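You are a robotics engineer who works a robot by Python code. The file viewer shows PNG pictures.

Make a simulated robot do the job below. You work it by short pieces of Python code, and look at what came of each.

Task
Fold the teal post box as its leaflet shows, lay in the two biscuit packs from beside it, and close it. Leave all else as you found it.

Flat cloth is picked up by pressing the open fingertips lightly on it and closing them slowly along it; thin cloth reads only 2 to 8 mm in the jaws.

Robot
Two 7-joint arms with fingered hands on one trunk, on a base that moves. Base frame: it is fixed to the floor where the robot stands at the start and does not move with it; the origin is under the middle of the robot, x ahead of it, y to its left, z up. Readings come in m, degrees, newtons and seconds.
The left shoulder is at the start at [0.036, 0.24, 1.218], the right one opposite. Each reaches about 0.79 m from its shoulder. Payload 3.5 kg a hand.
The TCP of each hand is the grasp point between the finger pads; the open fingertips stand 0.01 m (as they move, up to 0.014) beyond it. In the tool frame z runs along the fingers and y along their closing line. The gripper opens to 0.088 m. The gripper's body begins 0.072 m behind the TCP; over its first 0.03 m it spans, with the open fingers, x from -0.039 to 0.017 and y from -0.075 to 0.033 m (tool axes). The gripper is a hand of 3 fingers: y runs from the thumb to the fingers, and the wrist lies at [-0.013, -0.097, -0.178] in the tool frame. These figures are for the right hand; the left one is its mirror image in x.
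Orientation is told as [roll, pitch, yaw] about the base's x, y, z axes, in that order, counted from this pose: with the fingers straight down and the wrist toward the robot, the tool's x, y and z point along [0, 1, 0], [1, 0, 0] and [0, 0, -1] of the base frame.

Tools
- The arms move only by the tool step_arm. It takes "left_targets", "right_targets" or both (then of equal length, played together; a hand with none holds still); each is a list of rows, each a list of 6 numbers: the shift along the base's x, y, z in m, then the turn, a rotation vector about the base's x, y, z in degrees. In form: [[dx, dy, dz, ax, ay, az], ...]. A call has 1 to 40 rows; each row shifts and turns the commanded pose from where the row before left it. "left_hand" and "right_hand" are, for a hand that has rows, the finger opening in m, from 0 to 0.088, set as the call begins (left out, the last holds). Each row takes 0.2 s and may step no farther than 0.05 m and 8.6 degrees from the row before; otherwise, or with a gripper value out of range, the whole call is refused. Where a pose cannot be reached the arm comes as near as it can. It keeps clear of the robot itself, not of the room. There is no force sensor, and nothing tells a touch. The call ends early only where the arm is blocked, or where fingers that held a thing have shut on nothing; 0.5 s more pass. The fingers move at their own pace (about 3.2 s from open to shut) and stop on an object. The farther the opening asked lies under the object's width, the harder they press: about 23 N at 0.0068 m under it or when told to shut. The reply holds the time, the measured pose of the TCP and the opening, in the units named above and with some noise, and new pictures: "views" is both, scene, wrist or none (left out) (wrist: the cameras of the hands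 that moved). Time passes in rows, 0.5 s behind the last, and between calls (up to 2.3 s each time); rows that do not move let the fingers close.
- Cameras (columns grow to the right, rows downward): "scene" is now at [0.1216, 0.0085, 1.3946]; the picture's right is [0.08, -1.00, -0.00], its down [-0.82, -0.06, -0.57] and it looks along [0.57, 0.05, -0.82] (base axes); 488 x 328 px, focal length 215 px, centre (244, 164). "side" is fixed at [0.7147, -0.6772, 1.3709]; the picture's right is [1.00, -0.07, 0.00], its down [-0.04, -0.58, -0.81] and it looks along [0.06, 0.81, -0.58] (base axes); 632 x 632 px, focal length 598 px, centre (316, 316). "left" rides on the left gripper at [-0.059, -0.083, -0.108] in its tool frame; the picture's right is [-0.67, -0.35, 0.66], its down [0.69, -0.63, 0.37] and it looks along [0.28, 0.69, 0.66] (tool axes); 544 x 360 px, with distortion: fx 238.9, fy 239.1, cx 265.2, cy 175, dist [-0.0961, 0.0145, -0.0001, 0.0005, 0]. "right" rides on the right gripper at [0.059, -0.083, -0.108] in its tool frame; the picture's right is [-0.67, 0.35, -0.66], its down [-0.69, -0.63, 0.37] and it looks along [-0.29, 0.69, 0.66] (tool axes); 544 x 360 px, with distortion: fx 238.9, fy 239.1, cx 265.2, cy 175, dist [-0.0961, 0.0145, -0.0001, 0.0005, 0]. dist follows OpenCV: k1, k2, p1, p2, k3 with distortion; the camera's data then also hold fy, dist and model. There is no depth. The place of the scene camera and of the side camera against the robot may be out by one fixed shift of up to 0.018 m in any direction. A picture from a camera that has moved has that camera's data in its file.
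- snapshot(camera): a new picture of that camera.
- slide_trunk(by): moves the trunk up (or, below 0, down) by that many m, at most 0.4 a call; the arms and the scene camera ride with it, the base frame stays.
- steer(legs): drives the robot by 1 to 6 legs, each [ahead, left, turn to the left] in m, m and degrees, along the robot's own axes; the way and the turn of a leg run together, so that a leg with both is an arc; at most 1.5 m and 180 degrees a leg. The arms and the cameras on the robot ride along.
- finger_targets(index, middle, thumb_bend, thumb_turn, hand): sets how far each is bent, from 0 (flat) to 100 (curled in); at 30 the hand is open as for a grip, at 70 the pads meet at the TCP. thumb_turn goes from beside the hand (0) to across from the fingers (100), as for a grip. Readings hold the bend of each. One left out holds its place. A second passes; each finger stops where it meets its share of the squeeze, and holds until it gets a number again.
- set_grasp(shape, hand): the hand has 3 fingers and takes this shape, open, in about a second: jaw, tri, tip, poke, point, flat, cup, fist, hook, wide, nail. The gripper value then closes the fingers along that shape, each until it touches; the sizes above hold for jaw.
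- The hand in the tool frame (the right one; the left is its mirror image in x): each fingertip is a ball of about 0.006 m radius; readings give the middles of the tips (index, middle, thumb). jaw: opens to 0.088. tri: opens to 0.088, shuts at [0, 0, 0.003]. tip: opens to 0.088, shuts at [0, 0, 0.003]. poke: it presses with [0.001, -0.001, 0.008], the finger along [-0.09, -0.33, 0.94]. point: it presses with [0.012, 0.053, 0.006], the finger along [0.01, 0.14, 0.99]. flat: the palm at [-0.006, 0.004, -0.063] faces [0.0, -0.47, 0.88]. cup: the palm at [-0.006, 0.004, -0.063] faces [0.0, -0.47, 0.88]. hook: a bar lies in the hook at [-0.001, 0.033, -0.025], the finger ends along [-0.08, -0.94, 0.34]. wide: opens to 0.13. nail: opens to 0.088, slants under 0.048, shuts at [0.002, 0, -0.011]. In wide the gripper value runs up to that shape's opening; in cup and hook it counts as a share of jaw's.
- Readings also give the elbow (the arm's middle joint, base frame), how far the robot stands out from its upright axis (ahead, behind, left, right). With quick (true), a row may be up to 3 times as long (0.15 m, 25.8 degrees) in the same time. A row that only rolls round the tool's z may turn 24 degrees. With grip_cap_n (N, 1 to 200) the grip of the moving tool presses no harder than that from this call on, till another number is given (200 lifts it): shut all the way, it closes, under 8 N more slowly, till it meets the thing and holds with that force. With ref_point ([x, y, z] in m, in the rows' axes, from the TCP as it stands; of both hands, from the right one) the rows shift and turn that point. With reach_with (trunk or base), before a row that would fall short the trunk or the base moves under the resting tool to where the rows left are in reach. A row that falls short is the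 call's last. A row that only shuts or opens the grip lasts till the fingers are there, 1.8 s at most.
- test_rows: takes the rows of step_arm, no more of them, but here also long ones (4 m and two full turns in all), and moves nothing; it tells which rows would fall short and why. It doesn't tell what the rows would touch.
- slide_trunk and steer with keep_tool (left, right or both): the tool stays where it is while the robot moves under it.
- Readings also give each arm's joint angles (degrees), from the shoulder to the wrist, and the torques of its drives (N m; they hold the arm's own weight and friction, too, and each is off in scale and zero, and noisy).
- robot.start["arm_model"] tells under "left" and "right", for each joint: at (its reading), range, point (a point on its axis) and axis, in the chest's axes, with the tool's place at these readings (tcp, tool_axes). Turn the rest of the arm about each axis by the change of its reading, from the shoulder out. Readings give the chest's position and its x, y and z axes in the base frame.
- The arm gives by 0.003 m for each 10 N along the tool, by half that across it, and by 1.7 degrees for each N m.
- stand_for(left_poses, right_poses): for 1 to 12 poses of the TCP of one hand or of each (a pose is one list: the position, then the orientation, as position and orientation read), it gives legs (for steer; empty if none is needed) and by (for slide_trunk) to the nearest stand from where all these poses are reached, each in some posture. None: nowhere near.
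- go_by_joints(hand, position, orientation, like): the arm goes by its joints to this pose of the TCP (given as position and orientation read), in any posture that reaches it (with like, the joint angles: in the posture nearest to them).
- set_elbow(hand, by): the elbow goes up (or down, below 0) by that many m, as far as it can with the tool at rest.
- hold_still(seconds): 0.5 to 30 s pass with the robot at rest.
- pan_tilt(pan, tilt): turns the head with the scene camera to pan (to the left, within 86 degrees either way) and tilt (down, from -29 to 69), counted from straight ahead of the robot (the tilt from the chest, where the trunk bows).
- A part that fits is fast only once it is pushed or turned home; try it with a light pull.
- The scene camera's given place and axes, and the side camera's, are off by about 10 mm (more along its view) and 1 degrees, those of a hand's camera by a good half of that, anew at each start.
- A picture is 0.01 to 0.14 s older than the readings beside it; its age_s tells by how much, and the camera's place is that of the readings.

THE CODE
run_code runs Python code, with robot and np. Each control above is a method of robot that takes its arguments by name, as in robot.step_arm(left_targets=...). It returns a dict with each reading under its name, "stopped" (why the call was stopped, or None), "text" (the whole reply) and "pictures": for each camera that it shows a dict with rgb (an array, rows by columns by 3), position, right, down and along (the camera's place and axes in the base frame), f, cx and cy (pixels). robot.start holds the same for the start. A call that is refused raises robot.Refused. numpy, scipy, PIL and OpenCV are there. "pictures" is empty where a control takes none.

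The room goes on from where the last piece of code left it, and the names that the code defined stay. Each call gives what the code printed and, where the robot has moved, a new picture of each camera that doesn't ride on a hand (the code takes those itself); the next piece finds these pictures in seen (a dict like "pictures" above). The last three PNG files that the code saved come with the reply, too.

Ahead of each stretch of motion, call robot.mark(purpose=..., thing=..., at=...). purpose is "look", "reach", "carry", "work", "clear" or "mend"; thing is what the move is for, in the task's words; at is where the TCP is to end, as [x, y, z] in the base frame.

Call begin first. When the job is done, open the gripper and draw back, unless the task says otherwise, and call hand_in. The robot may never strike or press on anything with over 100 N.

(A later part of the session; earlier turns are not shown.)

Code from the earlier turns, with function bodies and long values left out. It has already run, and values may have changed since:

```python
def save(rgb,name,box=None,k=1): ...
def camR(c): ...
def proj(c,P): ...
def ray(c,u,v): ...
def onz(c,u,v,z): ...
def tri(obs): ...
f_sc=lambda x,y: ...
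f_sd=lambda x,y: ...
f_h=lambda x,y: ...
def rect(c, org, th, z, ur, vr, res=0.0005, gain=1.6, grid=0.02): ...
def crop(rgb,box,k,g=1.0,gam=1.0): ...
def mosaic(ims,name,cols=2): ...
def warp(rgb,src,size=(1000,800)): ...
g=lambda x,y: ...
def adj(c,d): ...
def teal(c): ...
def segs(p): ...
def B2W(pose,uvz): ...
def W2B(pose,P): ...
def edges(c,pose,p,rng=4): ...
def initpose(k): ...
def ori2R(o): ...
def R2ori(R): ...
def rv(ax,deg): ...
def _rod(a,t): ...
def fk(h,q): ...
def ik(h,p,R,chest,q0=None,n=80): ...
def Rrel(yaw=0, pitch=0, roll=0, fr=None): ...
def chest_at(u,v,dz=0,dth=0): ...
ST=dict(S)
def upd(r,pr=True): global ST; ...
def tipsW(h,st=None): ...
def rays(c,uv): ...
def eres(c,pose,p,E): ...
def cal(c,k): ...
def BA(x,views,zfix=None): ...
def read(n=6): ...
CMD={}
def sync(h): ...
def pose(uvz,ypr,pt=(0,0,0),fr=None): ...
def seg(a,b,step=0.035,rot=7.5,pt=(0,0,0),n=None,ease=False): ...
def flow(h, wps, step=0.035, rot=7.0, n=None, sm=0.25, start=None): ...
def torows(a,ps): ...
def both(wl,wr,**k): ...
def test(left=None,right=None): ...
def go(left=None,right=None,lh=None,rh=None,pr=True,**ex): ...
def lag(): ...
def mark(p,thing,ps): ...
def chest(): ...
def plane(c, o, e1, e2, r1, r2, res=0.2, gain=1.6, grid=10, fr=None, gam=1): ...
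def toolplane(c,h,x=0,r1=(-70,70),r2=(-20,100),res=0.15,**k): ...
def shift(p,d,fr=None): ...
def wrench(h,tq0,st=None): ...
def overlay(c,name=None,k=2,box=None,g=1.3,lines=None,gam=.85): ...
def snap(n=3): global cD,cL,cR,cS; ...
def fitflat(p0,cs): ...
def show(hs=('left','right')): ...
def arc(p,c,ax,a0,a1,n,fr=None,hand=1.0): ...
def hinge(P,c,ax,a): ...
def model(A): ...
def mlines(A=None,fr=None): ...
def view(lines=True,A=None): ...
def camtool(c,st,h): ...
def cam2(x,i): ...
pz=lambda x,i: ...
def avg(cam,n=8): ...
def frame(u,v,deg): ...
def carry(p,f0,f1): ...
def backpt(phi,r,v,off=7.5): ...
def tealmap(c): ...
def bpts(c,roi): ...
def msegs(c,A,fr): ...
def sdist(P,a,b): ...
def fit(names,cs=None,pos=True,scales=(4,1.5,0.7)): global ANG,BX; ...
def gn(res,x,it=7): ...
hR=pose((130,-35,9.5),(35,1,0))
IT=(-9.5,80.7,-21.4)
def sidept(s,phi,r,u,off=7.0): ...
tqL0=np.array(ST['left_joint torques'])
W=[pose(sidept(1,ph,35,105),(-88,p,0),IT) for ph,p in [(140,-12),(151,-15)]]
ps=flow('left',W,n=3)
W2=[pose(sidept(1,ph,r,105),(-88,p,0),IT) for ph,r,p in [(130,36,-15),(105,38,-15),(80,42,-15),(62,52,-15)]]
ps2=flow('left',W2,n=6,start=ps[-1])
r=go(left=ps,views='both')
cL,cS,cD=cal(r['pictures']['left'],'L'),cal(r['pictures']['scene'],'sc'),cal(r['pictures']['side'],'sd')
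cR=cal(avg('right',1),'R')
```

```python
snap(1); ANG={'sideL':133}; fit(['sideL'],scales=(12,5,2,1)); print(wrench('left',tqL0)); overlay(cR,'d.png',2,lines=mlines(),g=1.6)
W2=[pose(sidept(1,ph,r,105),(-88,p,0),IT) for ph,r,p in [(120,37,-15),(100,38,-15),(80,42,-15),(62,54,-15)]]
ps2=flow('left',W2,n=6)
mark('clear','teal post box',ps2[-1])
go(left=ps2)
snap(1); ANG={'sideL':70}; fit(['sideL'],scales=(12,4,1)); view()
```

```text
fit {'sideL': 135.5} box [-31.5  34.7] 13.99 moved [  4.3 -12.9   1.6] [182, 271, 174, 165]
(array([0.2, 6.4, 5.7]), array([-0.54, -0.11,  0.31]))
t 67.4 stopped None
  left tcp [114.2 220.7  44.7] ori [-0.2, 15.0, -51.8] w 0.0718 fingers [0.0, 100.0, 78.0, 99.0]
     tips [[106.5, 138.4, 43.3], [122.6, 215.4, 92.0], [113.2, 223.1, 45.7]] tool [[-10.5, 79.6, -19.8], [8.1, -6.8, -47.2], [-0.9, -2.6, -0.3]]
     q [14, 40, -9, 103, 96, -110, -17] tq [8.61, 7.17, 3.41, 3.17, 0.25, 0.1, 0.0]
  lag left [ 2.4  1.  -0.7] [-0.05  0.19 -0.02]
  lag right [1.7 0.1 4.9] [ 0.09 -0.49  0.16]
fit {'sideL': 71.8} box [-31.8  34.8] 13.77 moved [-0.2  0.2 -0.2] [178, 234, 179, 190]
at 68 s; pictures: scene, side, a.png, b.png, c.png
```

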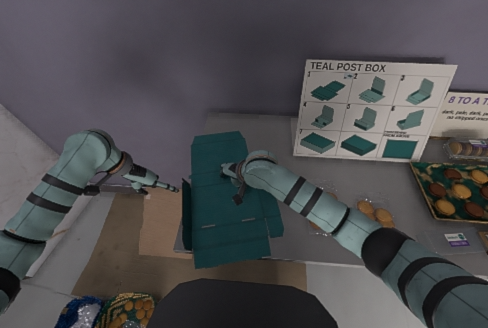

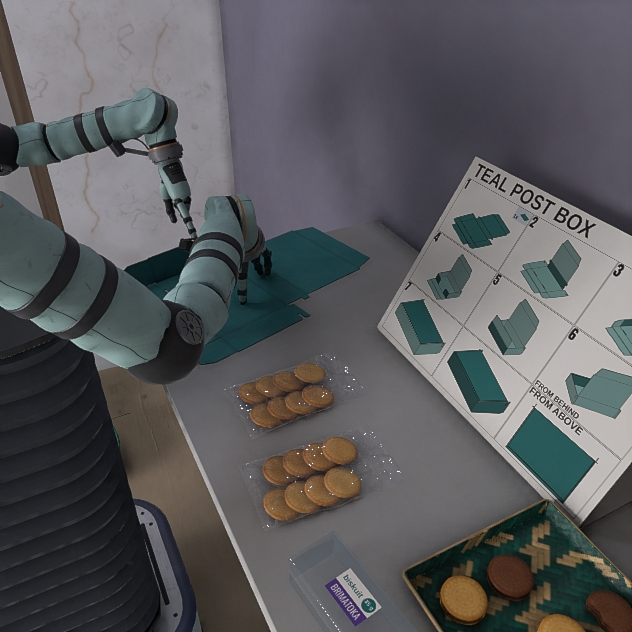

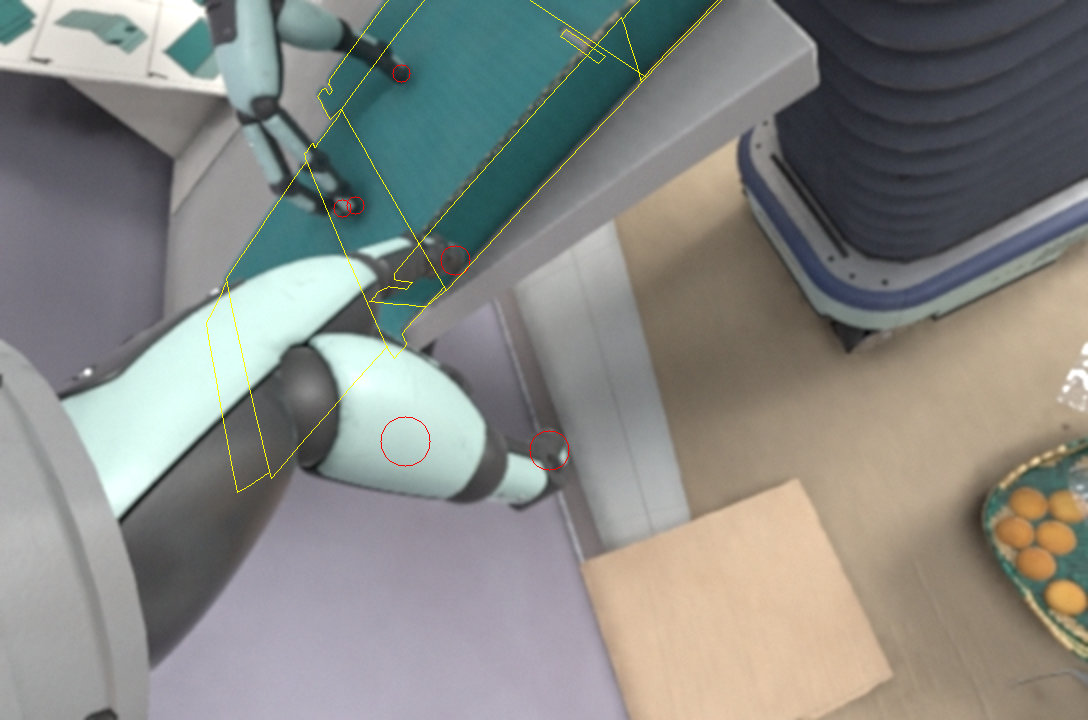

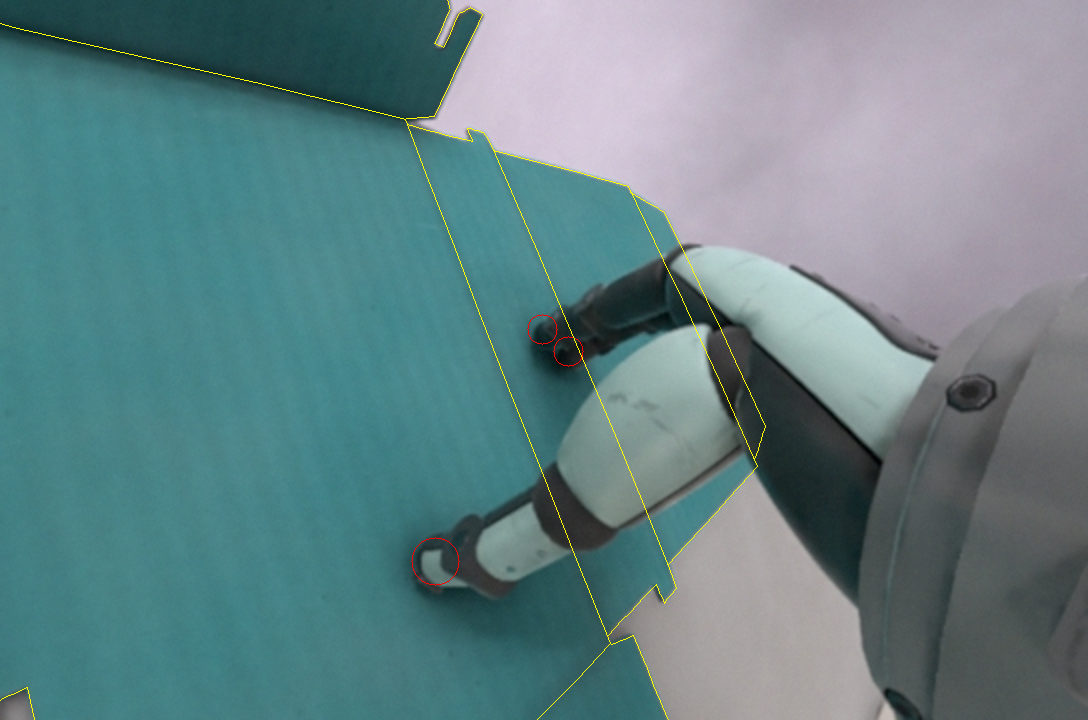

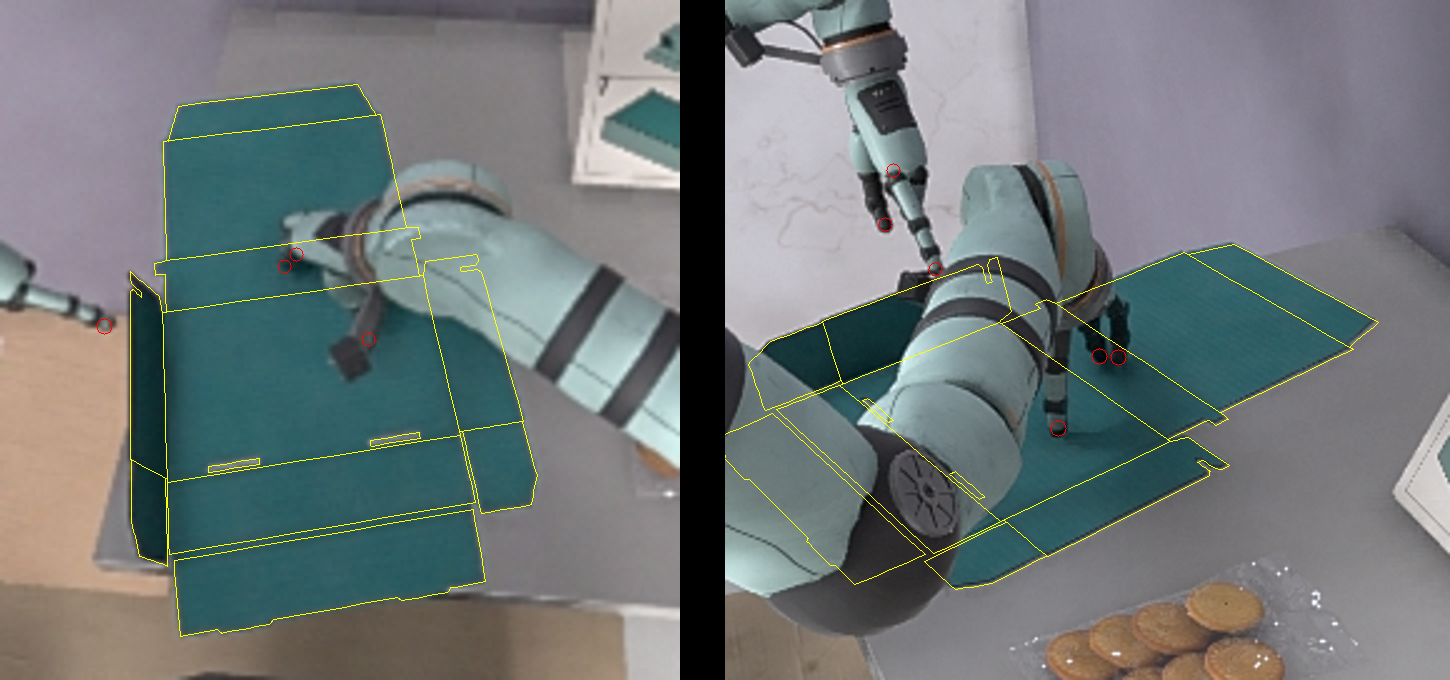

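```python
hL=pose((126,58,9),(-22,1,0))
mark('reach','teal post box',hL)
upd(robot.set_grasp(shape='jaw',hand='left'),False)
ps=flow('left',[pose((114,205,78),(-80,-10,0)),pose((122,105,80),(-42,-2,0)),pose((126,62,52),(-24,1,0)),shift(hL,(0,0,12)),shift(hL,(0,0,-5))],step=0.035); test(left=ps)
go(left=ps)
NR=(0.7,-20.5,-3.2)
pre=pose((85,-172,30),(82,10,0),NR)
ps=flow('right',[shift(CMD['right'],(0,-3,22)),pre],step=0.035); test(right=ps)
mark('reach','teal post box',pre)
go(right=ps,pr=False)
upd(robot.set_grasp(shape='nail',hand='right')); lag()
snap(1); fit(['sideL','back'],scales=(4,1)); view()
```

```text
14 rows: every row is in reach
left fingertips at the last pose, as now bent (base frame): [[0.67, 0.285, 0.802], [0.662, 0.298, 0.8], [0.573, 0.266, 0.801]]
t 72.2 stopped None
  left tcp [126.8  57.1   9. ] ori [0.3, -1.7, 14.0] w 0.0822 jaw [30.0, 30.0, 34.0, 97.0]
     tips [[171.2, 34.1, 8.6], [176.4, 47.9, 8.4], [80.4, 75.5, 6.8]] tool [[-4.7, 49.8, 1.9], [10.1, 49.4, 2.1], [-0.4, -50.0, 0.7]]
     q [10, 13, -21, 107, 26, -83, 43] tq [-0.11, 0.91, -0.85, -1.1, 0.69, -1.05, -0.09]
  lag left [ 1.  -0.7  5. ] [ 0.2  -0.74 -0.04]
  lag right [ 0.3 -0.4  7.4] [ 0.01 -0.28 -0.24]
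10 rows: every row is in reach
right fingertips at the last pose, as now bent (base frame): [[0.686, 0.125, 0.835], [0.698, 0.132, 0.835], [0.733, 0.047, 0.821]]
t 75.9 stopped None
  left tcp [126.4  57.7   9.7] ori [0.4, -1.9, 14.1] w 0.08 jaw [30.0, 30.0, 38.0, 97.0]
     tips [[170.8, 34.7, 9.4], [176.3, 47.5, 8.3], [80.6, 76.2, 8.0]] tool [[-4.7, 49.8, 1.9], [9.2, 50.0, 3.1], [0.1, -49.4, 0.1]]
     q [9, 13, -21, 107, 26, -83, 43] tq [1.26, 0.69, -1.14, -1.91, 0.92, -0.39, -0.01]
  right tcp [  86.7 -152.9   29.4] ori [0.1, -9.9, 118.0] w 0.0825 nail [30.0, 90.0, 35.0, 97.0]
     tips [[94.0, -104.9, 36.2], [93.3, -163.3, 63.6], [80.2, -201.6, 19.2]] tool [[-0.6, 49.0, 1.6], [-8.0, -3.4, -35.3], [-0.4, -50.2, 1.6]]
     q [42, 32, -46, 76, 113, -74, -49] tq [11.75, 3.58, 4.35, 2.69, 0.41, 0.24, 0.19]
  lag left [ 0.4 -0.2  5.7] [ 0.27 -0.95  0.06]
  lag right [-1.6 -1.7 -1. ] [-0.11  0.09 -0.03]
fit {'sideL': 72.6, 'back': 0.0} box [-32.6  35.8] 13.59 moved [-0.6  1.2 -0.2] [231, 339, 181, 95]
at 78 s; pictures: scene, side, a.png, b.png, c.png
```

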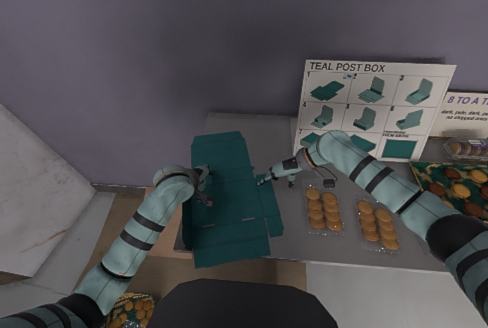

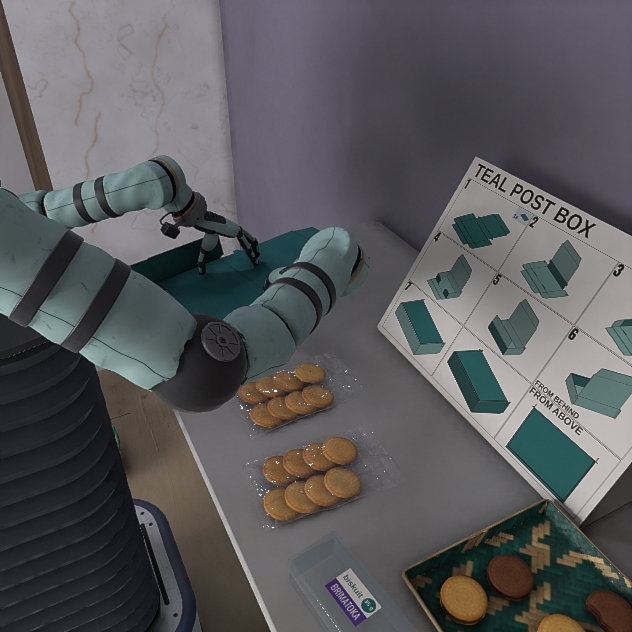

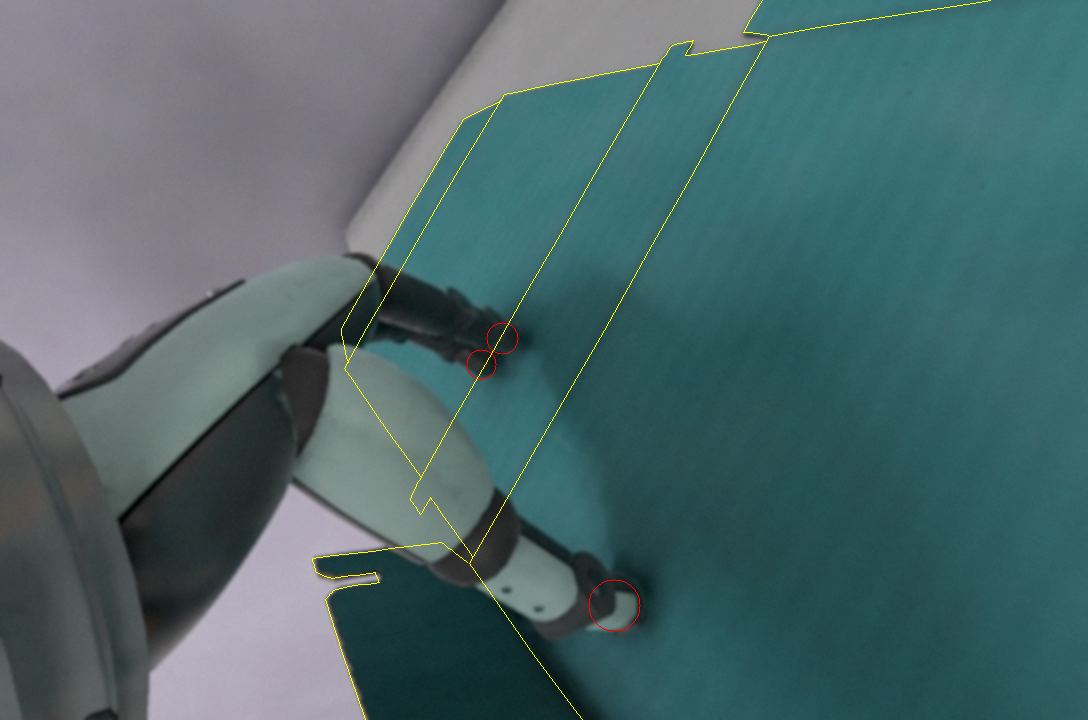

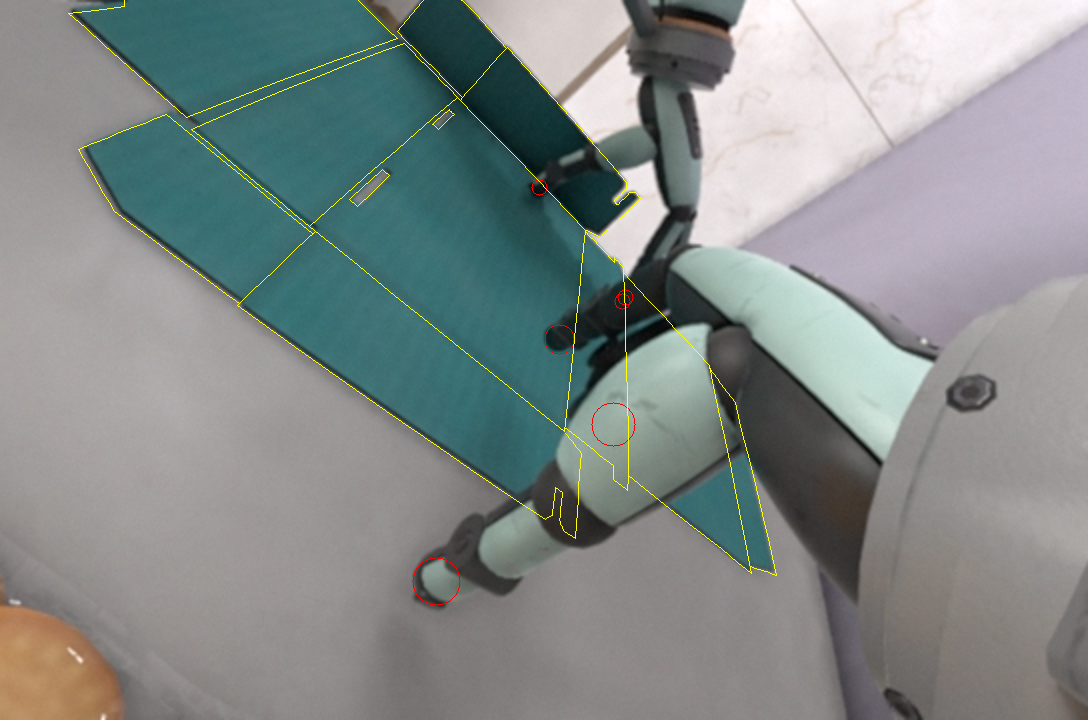

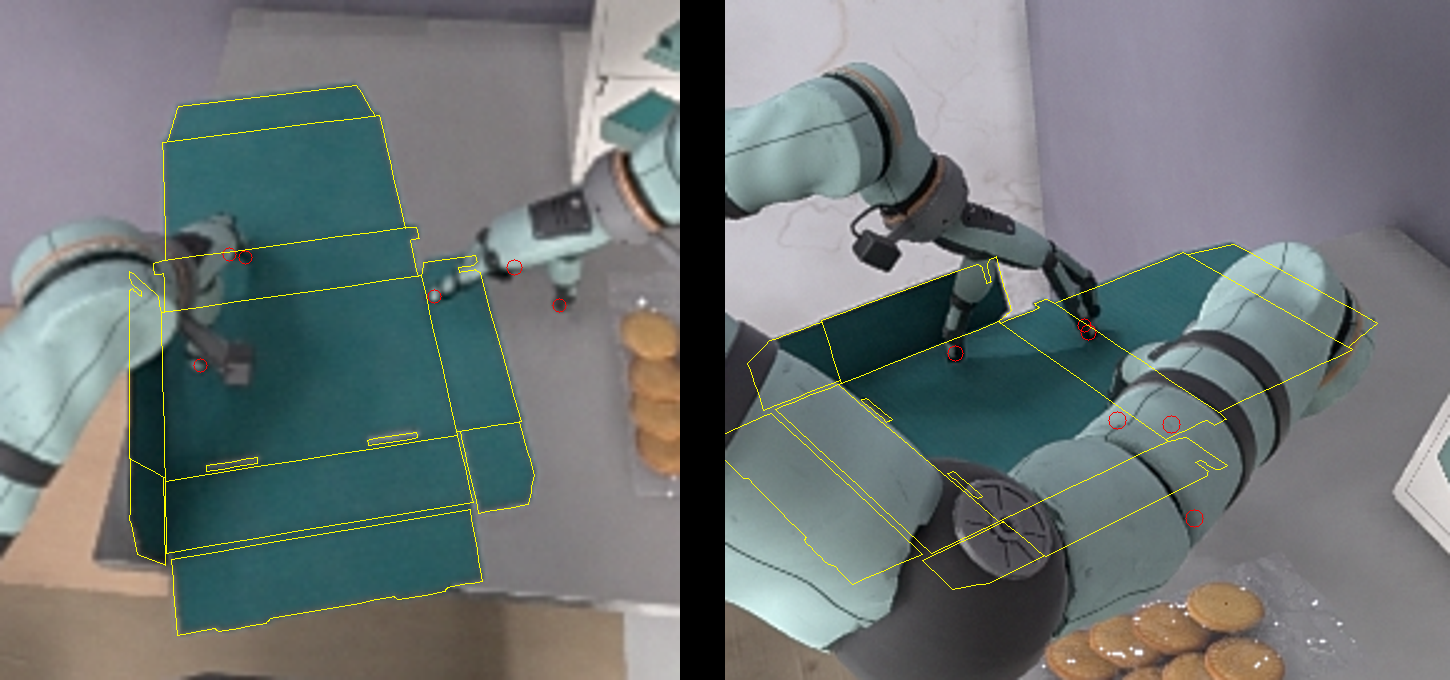

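```python
O=(88,11,0)
a=pose((95,-162,9),O,NR); b=pose((95,-159,-1.8),O,NR); c=pose((95,-150,-1.8),O,NR)
ps=seg(CMD['right'],a,n=9,ease=True)+seg(a,b,n=2)+seg(b,c,n=3)
mark('reach','teal post box',c)
r=go(right=ps,rh=0.036,views='wrist'); cR=cal(r['pictures']['right'],'R')
overlay(cR,'a.png',6,(190,160,350,320),1.6,mlines())
```

```text
t 81.8 stopped None
  right tcp [  95.1 -131.5   -0.3] ori [-0.3, -11.0, 123.8] w 0.0367 nail [62.0, 93.0, 41.0, 100.0]
     tips [[95.1, -109.4, 13.4], [102.1, -143.0, 38.4], [94.0, -158.9, 6.3]] tool [[0.7, 24.3, -9.2], [-7.7, -3.6, -40.1], [0.0, -25.6, -11.7]]
     q [44, 24, -46, 64, 115, -77, -58] tq [10.35, -0.2, 1.89, 2.99, 0.52, 0.36, 0.19]
  lag left [ 2.2 -1.2  5.9] [ 0.28 -0.85  0.06]
  lag right [-0.8 -2.5  0.7] [ 0.06 -0.29 -0.13]
at 82 s; pictures: scene, side, a.png
```

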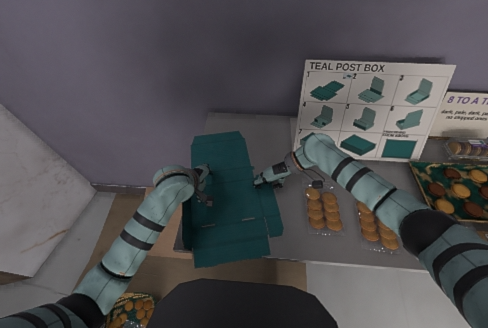

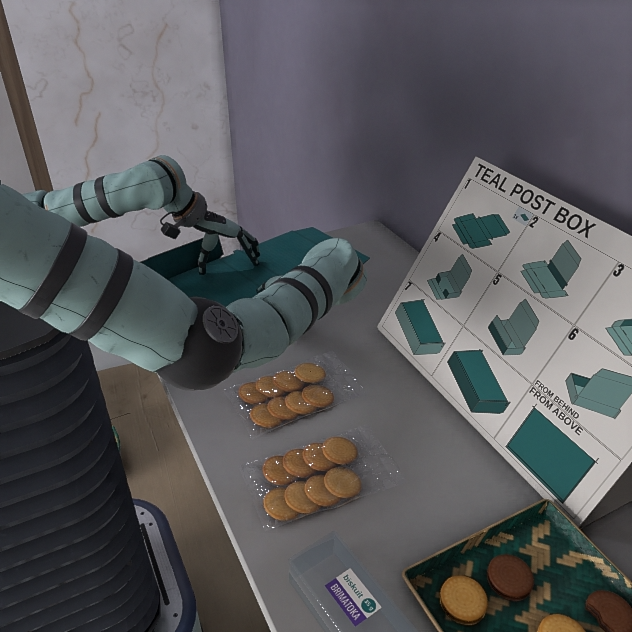

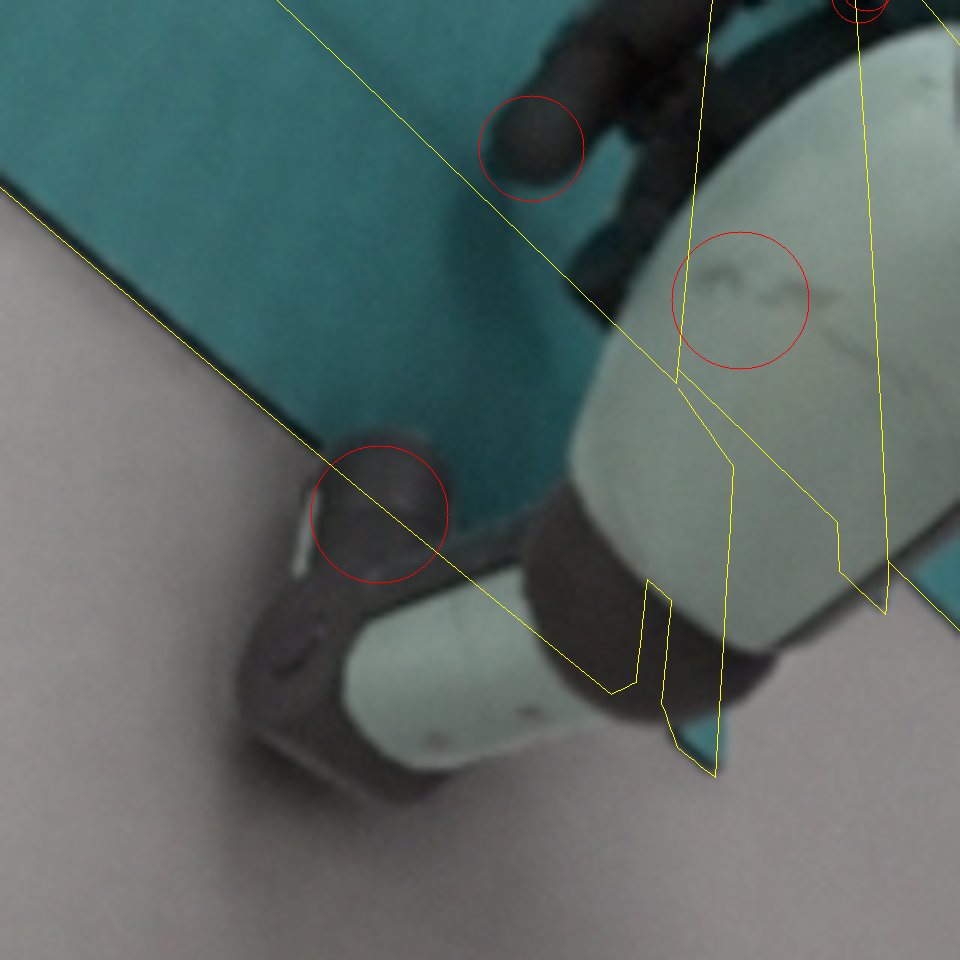

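```python
ps=[shift(pose(sidept(-1,ph,r,95,1.1),O,NR),(0,0,-0.7)) for ph,r in [(6,44.6),(16,44.3),(28,44),(41,43.6),(54,43.2),(67,42.5),(80,41.3),(91,39),(100,37)]]
mark('work','teal post box',ps[-1])
go(right=ps)
snap(1); ANG['sideR']=95; fit(['sideR'],scales=(10,3,1)); view()
```

```text
t 85.7 stopped None
  right tcp [ 95.4 -82.   34.5] ori [-0.3, -11.2, 123.8] w 0.0364 nail [62.0, 93.0, 42.0, 100.0]
     tips [[95.5, -60.0, 48.2], [102.5, -93.6, 73.2], [93.7, -109.6, 41.0]] tool [[0.7, 24.3, -9.2], [-7.7, -3.6, -40.1], [0.7, -25.8, -11.7]]
     q [47, 23, -48, 72, 112, -75, -48] tq [12.48, 1.64, 4.15, 2.85, 0.47, 0.19, 0.13]
  lag left [ 2.2 -0.8  5.9] [ 0.2  -0.74  0.16]
  lag right [-0.3 -3.2 -3. ] [ 0.25 -0.25 -0.13]
fit {'sideL': 72.6, 'back': 0.0, 'sideR': 46.1} box [-32.1  34.7] 13.8 moved [ 0.2 -1.2  0.2] [225, 322, 175, 124]
at 88 s; pictures: scene, side, a.png, b.png, c.png
```

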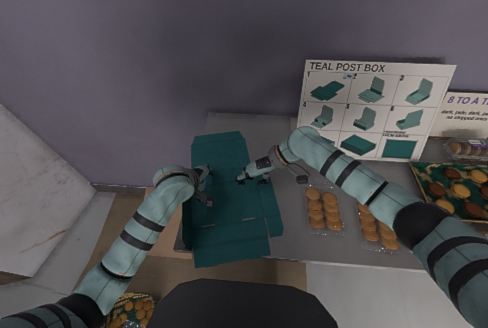

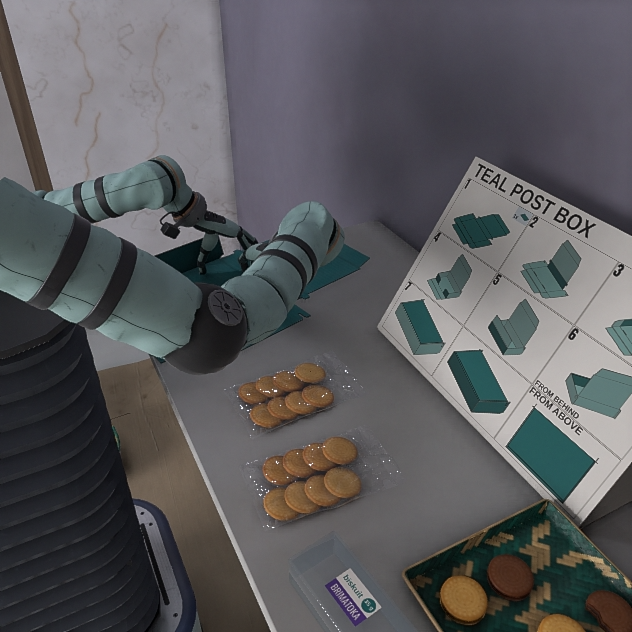

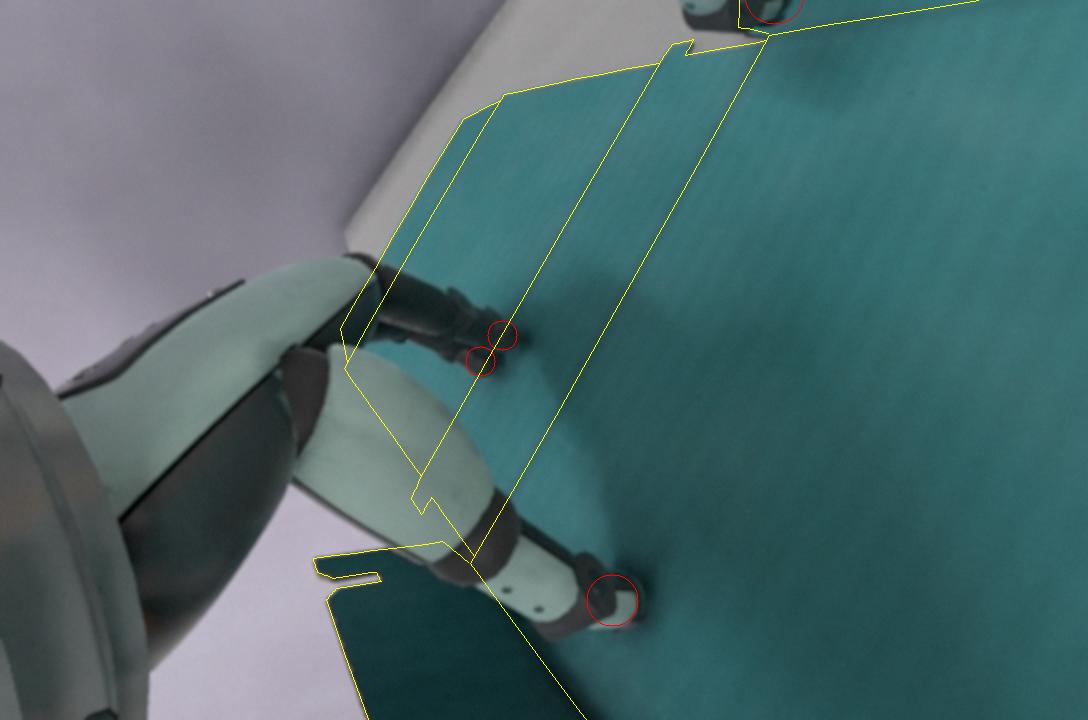

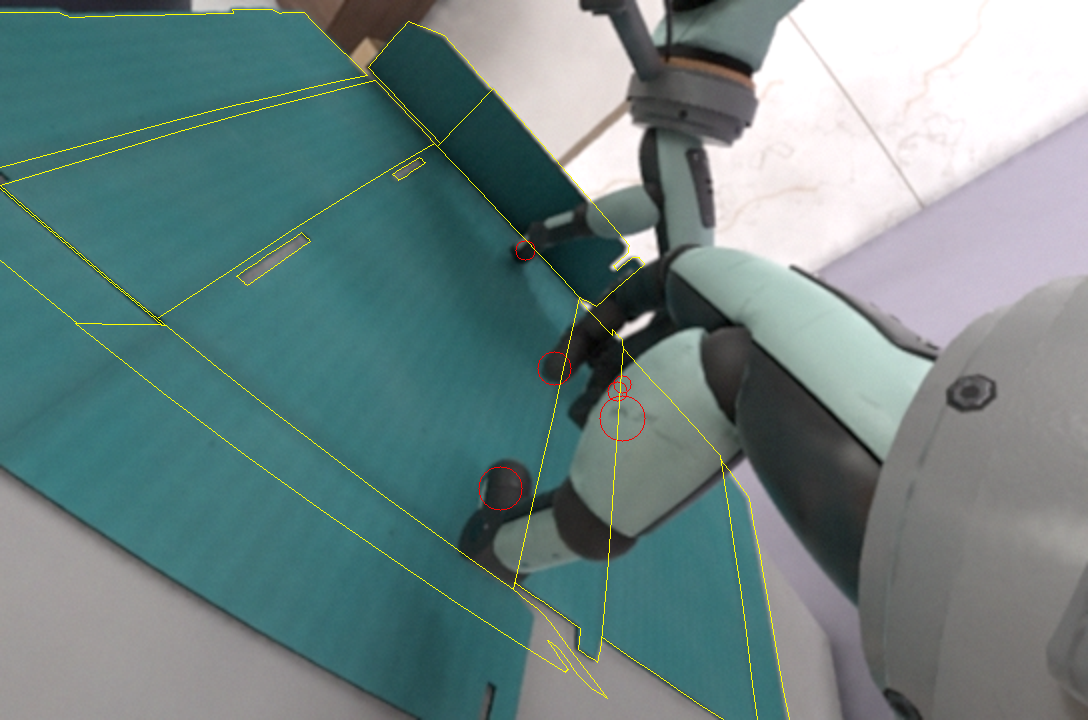

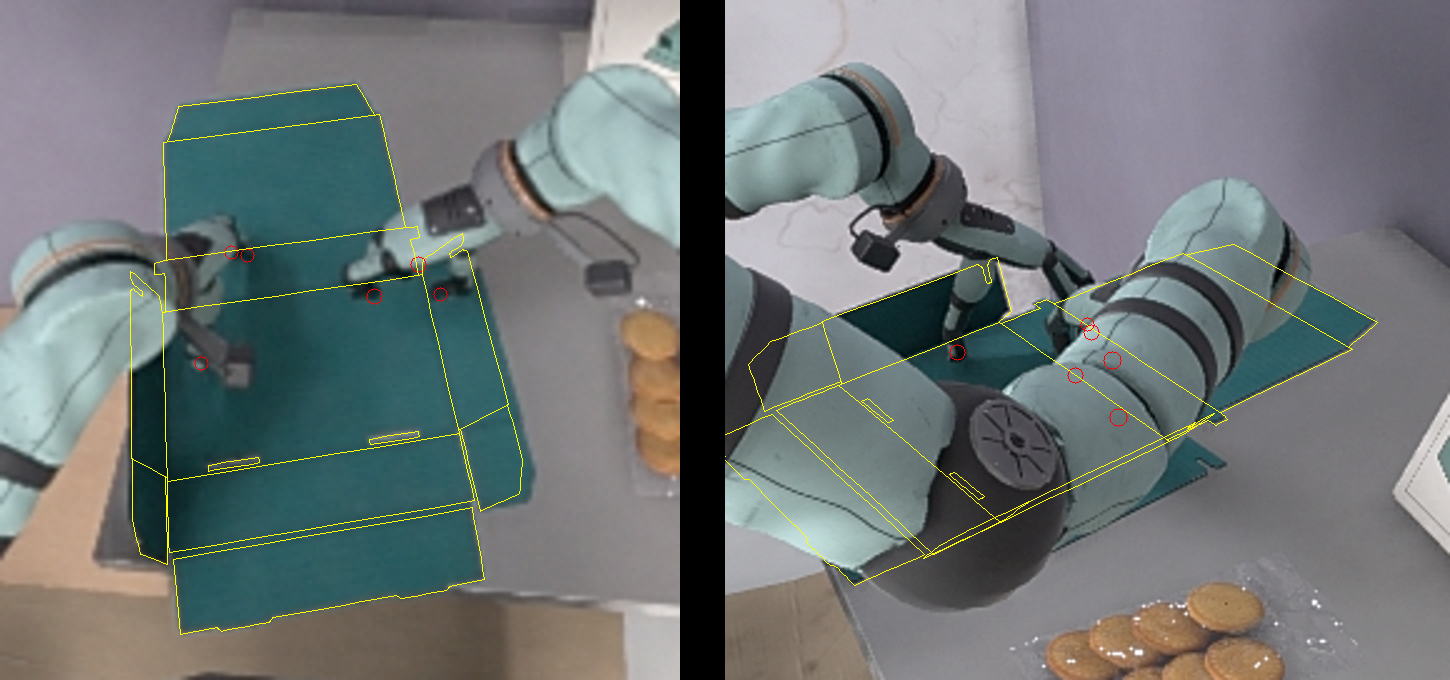

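```python
ANG['sideR']=0
a=pose((90,-161,8),O,NR); b=pose((90,-157,-2.2),O,NR); c=pose((90,-145.5,-2.2),O,NR)
ps=flow('right',[pose((91,-158,18),O,NR),a],n=5)+seg(a,b,n=2)+seg(b,c,n=3)
mark('mend','teal post box',c)
r=go(right=ps,views='wrist'); cR=cal(r['pictures']['right'],'R')
overlay(cR,'a.png',6,(190,160,350,320),2.0,mlines(),.7)
```

```text
t 90.9 stopped None
  right tcp [  89.8 -128.6   -0.2] ori [-0.2, -10.8, 123.7] w 0.0374 nail [62.0, 93.0, 39.0, 100.0]
     tips [[90.0, -106.4, 13.4], [96.9, -139.9, 38.5], [88.9, -157.4, 5.5]] tool [[0.7, 24.3, -9.2], [-7.7, -3.6, -40.1], [-0.3, -27.3, -11.0]]
     q [43, 25, -46, 66, 114, -77, -57] tq [9.37, -3.01, 1.0, 4.03, 1.25, 0.6, 0.23]
  lag left [ 2.1 -1.4  6.1] [ 0.37 -0.96  0.16]
  lag right [-0.7 -4.   1.2] [-0.16 -0.23 -0.42]
at 91 s; pictures: scene, side, a.png
```

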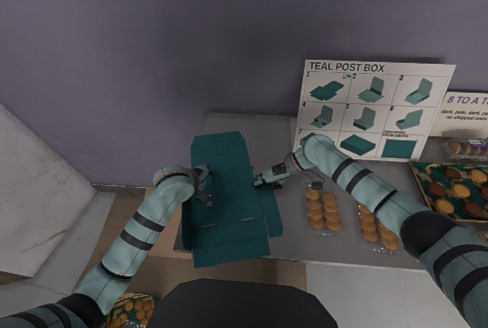

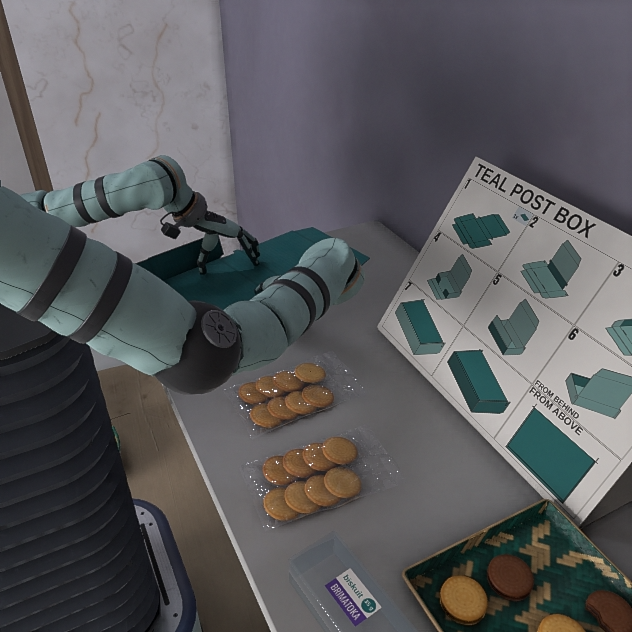

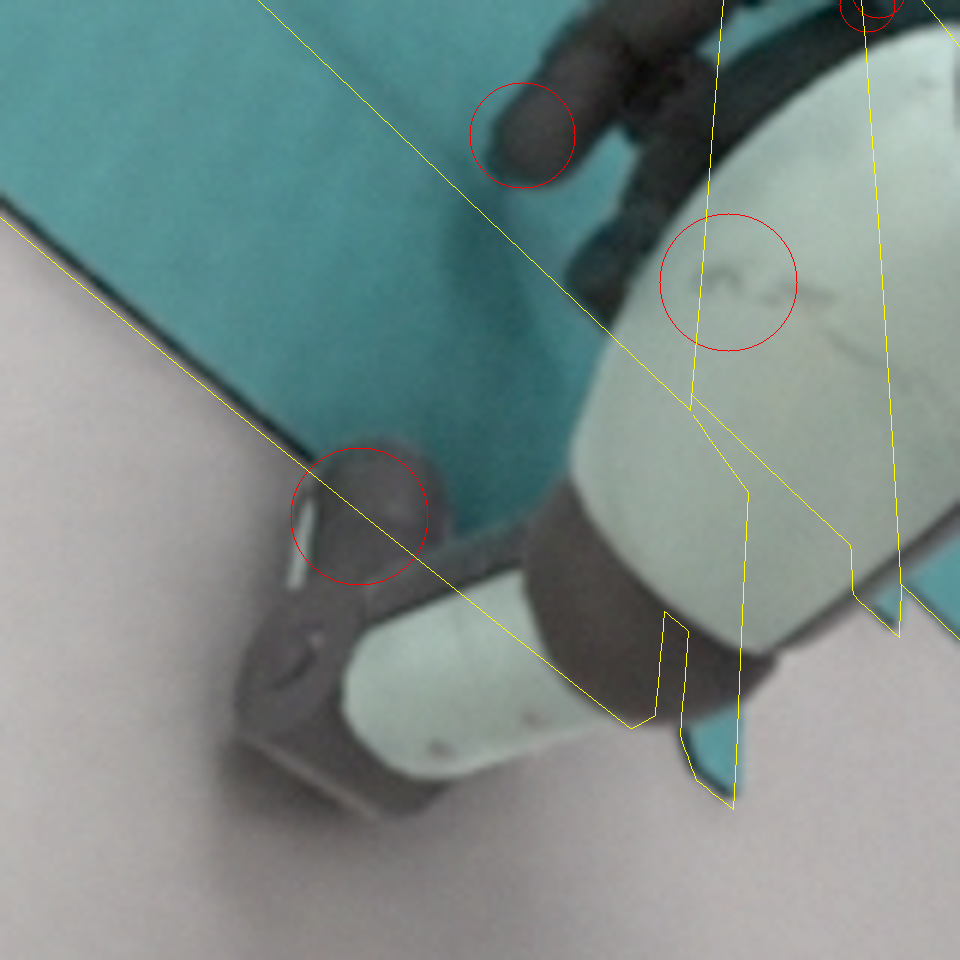

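```python
def nailR(ph,r): return shift(pose(sidept(-1,ph,r,90,1.1),O,NR),(0,3,-0.3))
ps=[nailR(*a) for a in [(3,43.3),(10,43.0),(19,42.8),(28,42.6)]]
mark('work','teal post box',ps[-1])
r=go(right=ps,views='wrist'); cR=cal(r['pictures']['right'],'R'); ANG['sideR']=27
overlay(cR,'a.png',2,None,1.6,mlines(),.7)
```

```text
t 93.2 stopped None
  right tcp [  90.6 -126.4   18.4] ori [-0.1, -10.9, 123.7] w 0.037 nail [62.0, 93.0, 42.0, 100.0]
     tips [[90.8, -104.3, 32.0], [97.8, -137.9, 57.1], [86.8, -153.2, 25.4]] tool [[0.7, 24.3, -9.2], [-7.7, -3.6, -40.1], [2.7, -25.1, -12.0]]
     q [44, 26, -46, 70, 114, -77, -54] tq [12.14, -4.38, 2.34, 5.81, 1.92, 1.3, 0.19]
  lag left [ 2.4 -1.   6.2] [ 0.47 -0.98  0.07]
  lag right [ 0.9 -7.  -1.9] [-0.08 -0.12 -0.4 ]
at 94 s; pictures: scene, side, a.png
```

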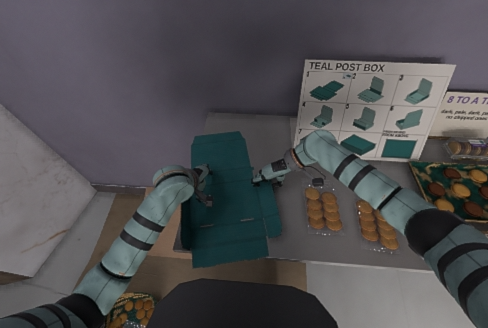

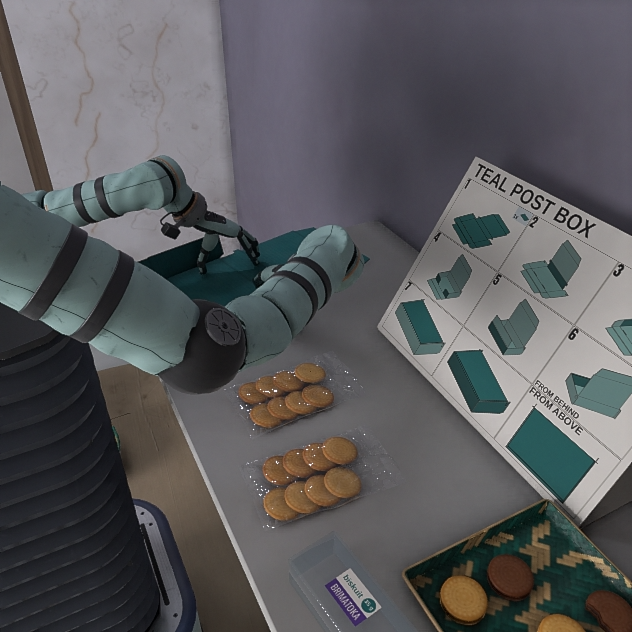

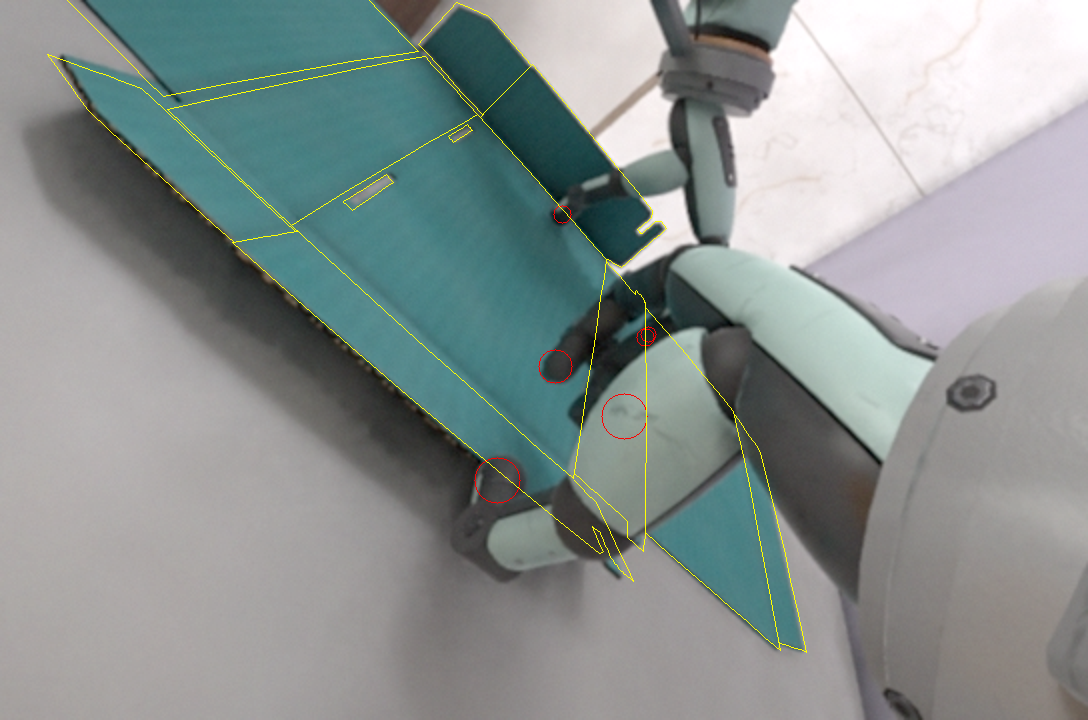

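```python
ps=[nailR(*a) for a in [(37,43.8),(49,44.3),(61,44.2),(73,43.3),(85,41.5),(96,39),(107,37.5)]]
mark('work','teal post box',ps[-1])
go(right=ps)
snap(1); ANG['sideR']=105; fit(['sideR'],scales=(6,3,1)); view()
```

```text
t 96.1 stopped None
  right tcp [ 90.3 -73.1  37.1] ori [-0.2, -11.0, 123.8] w 0.0364 nail [62.0, 93.0, 39.0, 100.0]
     tips [[90.5, -51.0, 50.8], [97.4, -84.6, 75.8], [88.7, -101.3, 41.1]] tool [[0.7, 24.3, -9.2], [-7.7, -3.6, -40.1], [0.5, -26.9, -9.3]]
     q [46, 22, -48, 73, 110, -74, -47] tq [11.19, 1.86, 3.74, 3.55, 0.48, 0.4, 0.14]
  lag left [1.2 0.8 5.7] [ 0.27 -0.95  0.06]
  lag right [-0.6 -2.  -0.4] [ 0.04 -0.19 -0.32]
fit {'sideL': 72.6, 'back': 0.0, 'sideR': 105.2} box [-33.9  38.3] 12.94 moved [-1.   3.9 -0.9] [196, 394, 151, 106]
at 98 s; pictures: scene, side, a.png, b.png, c.png
```

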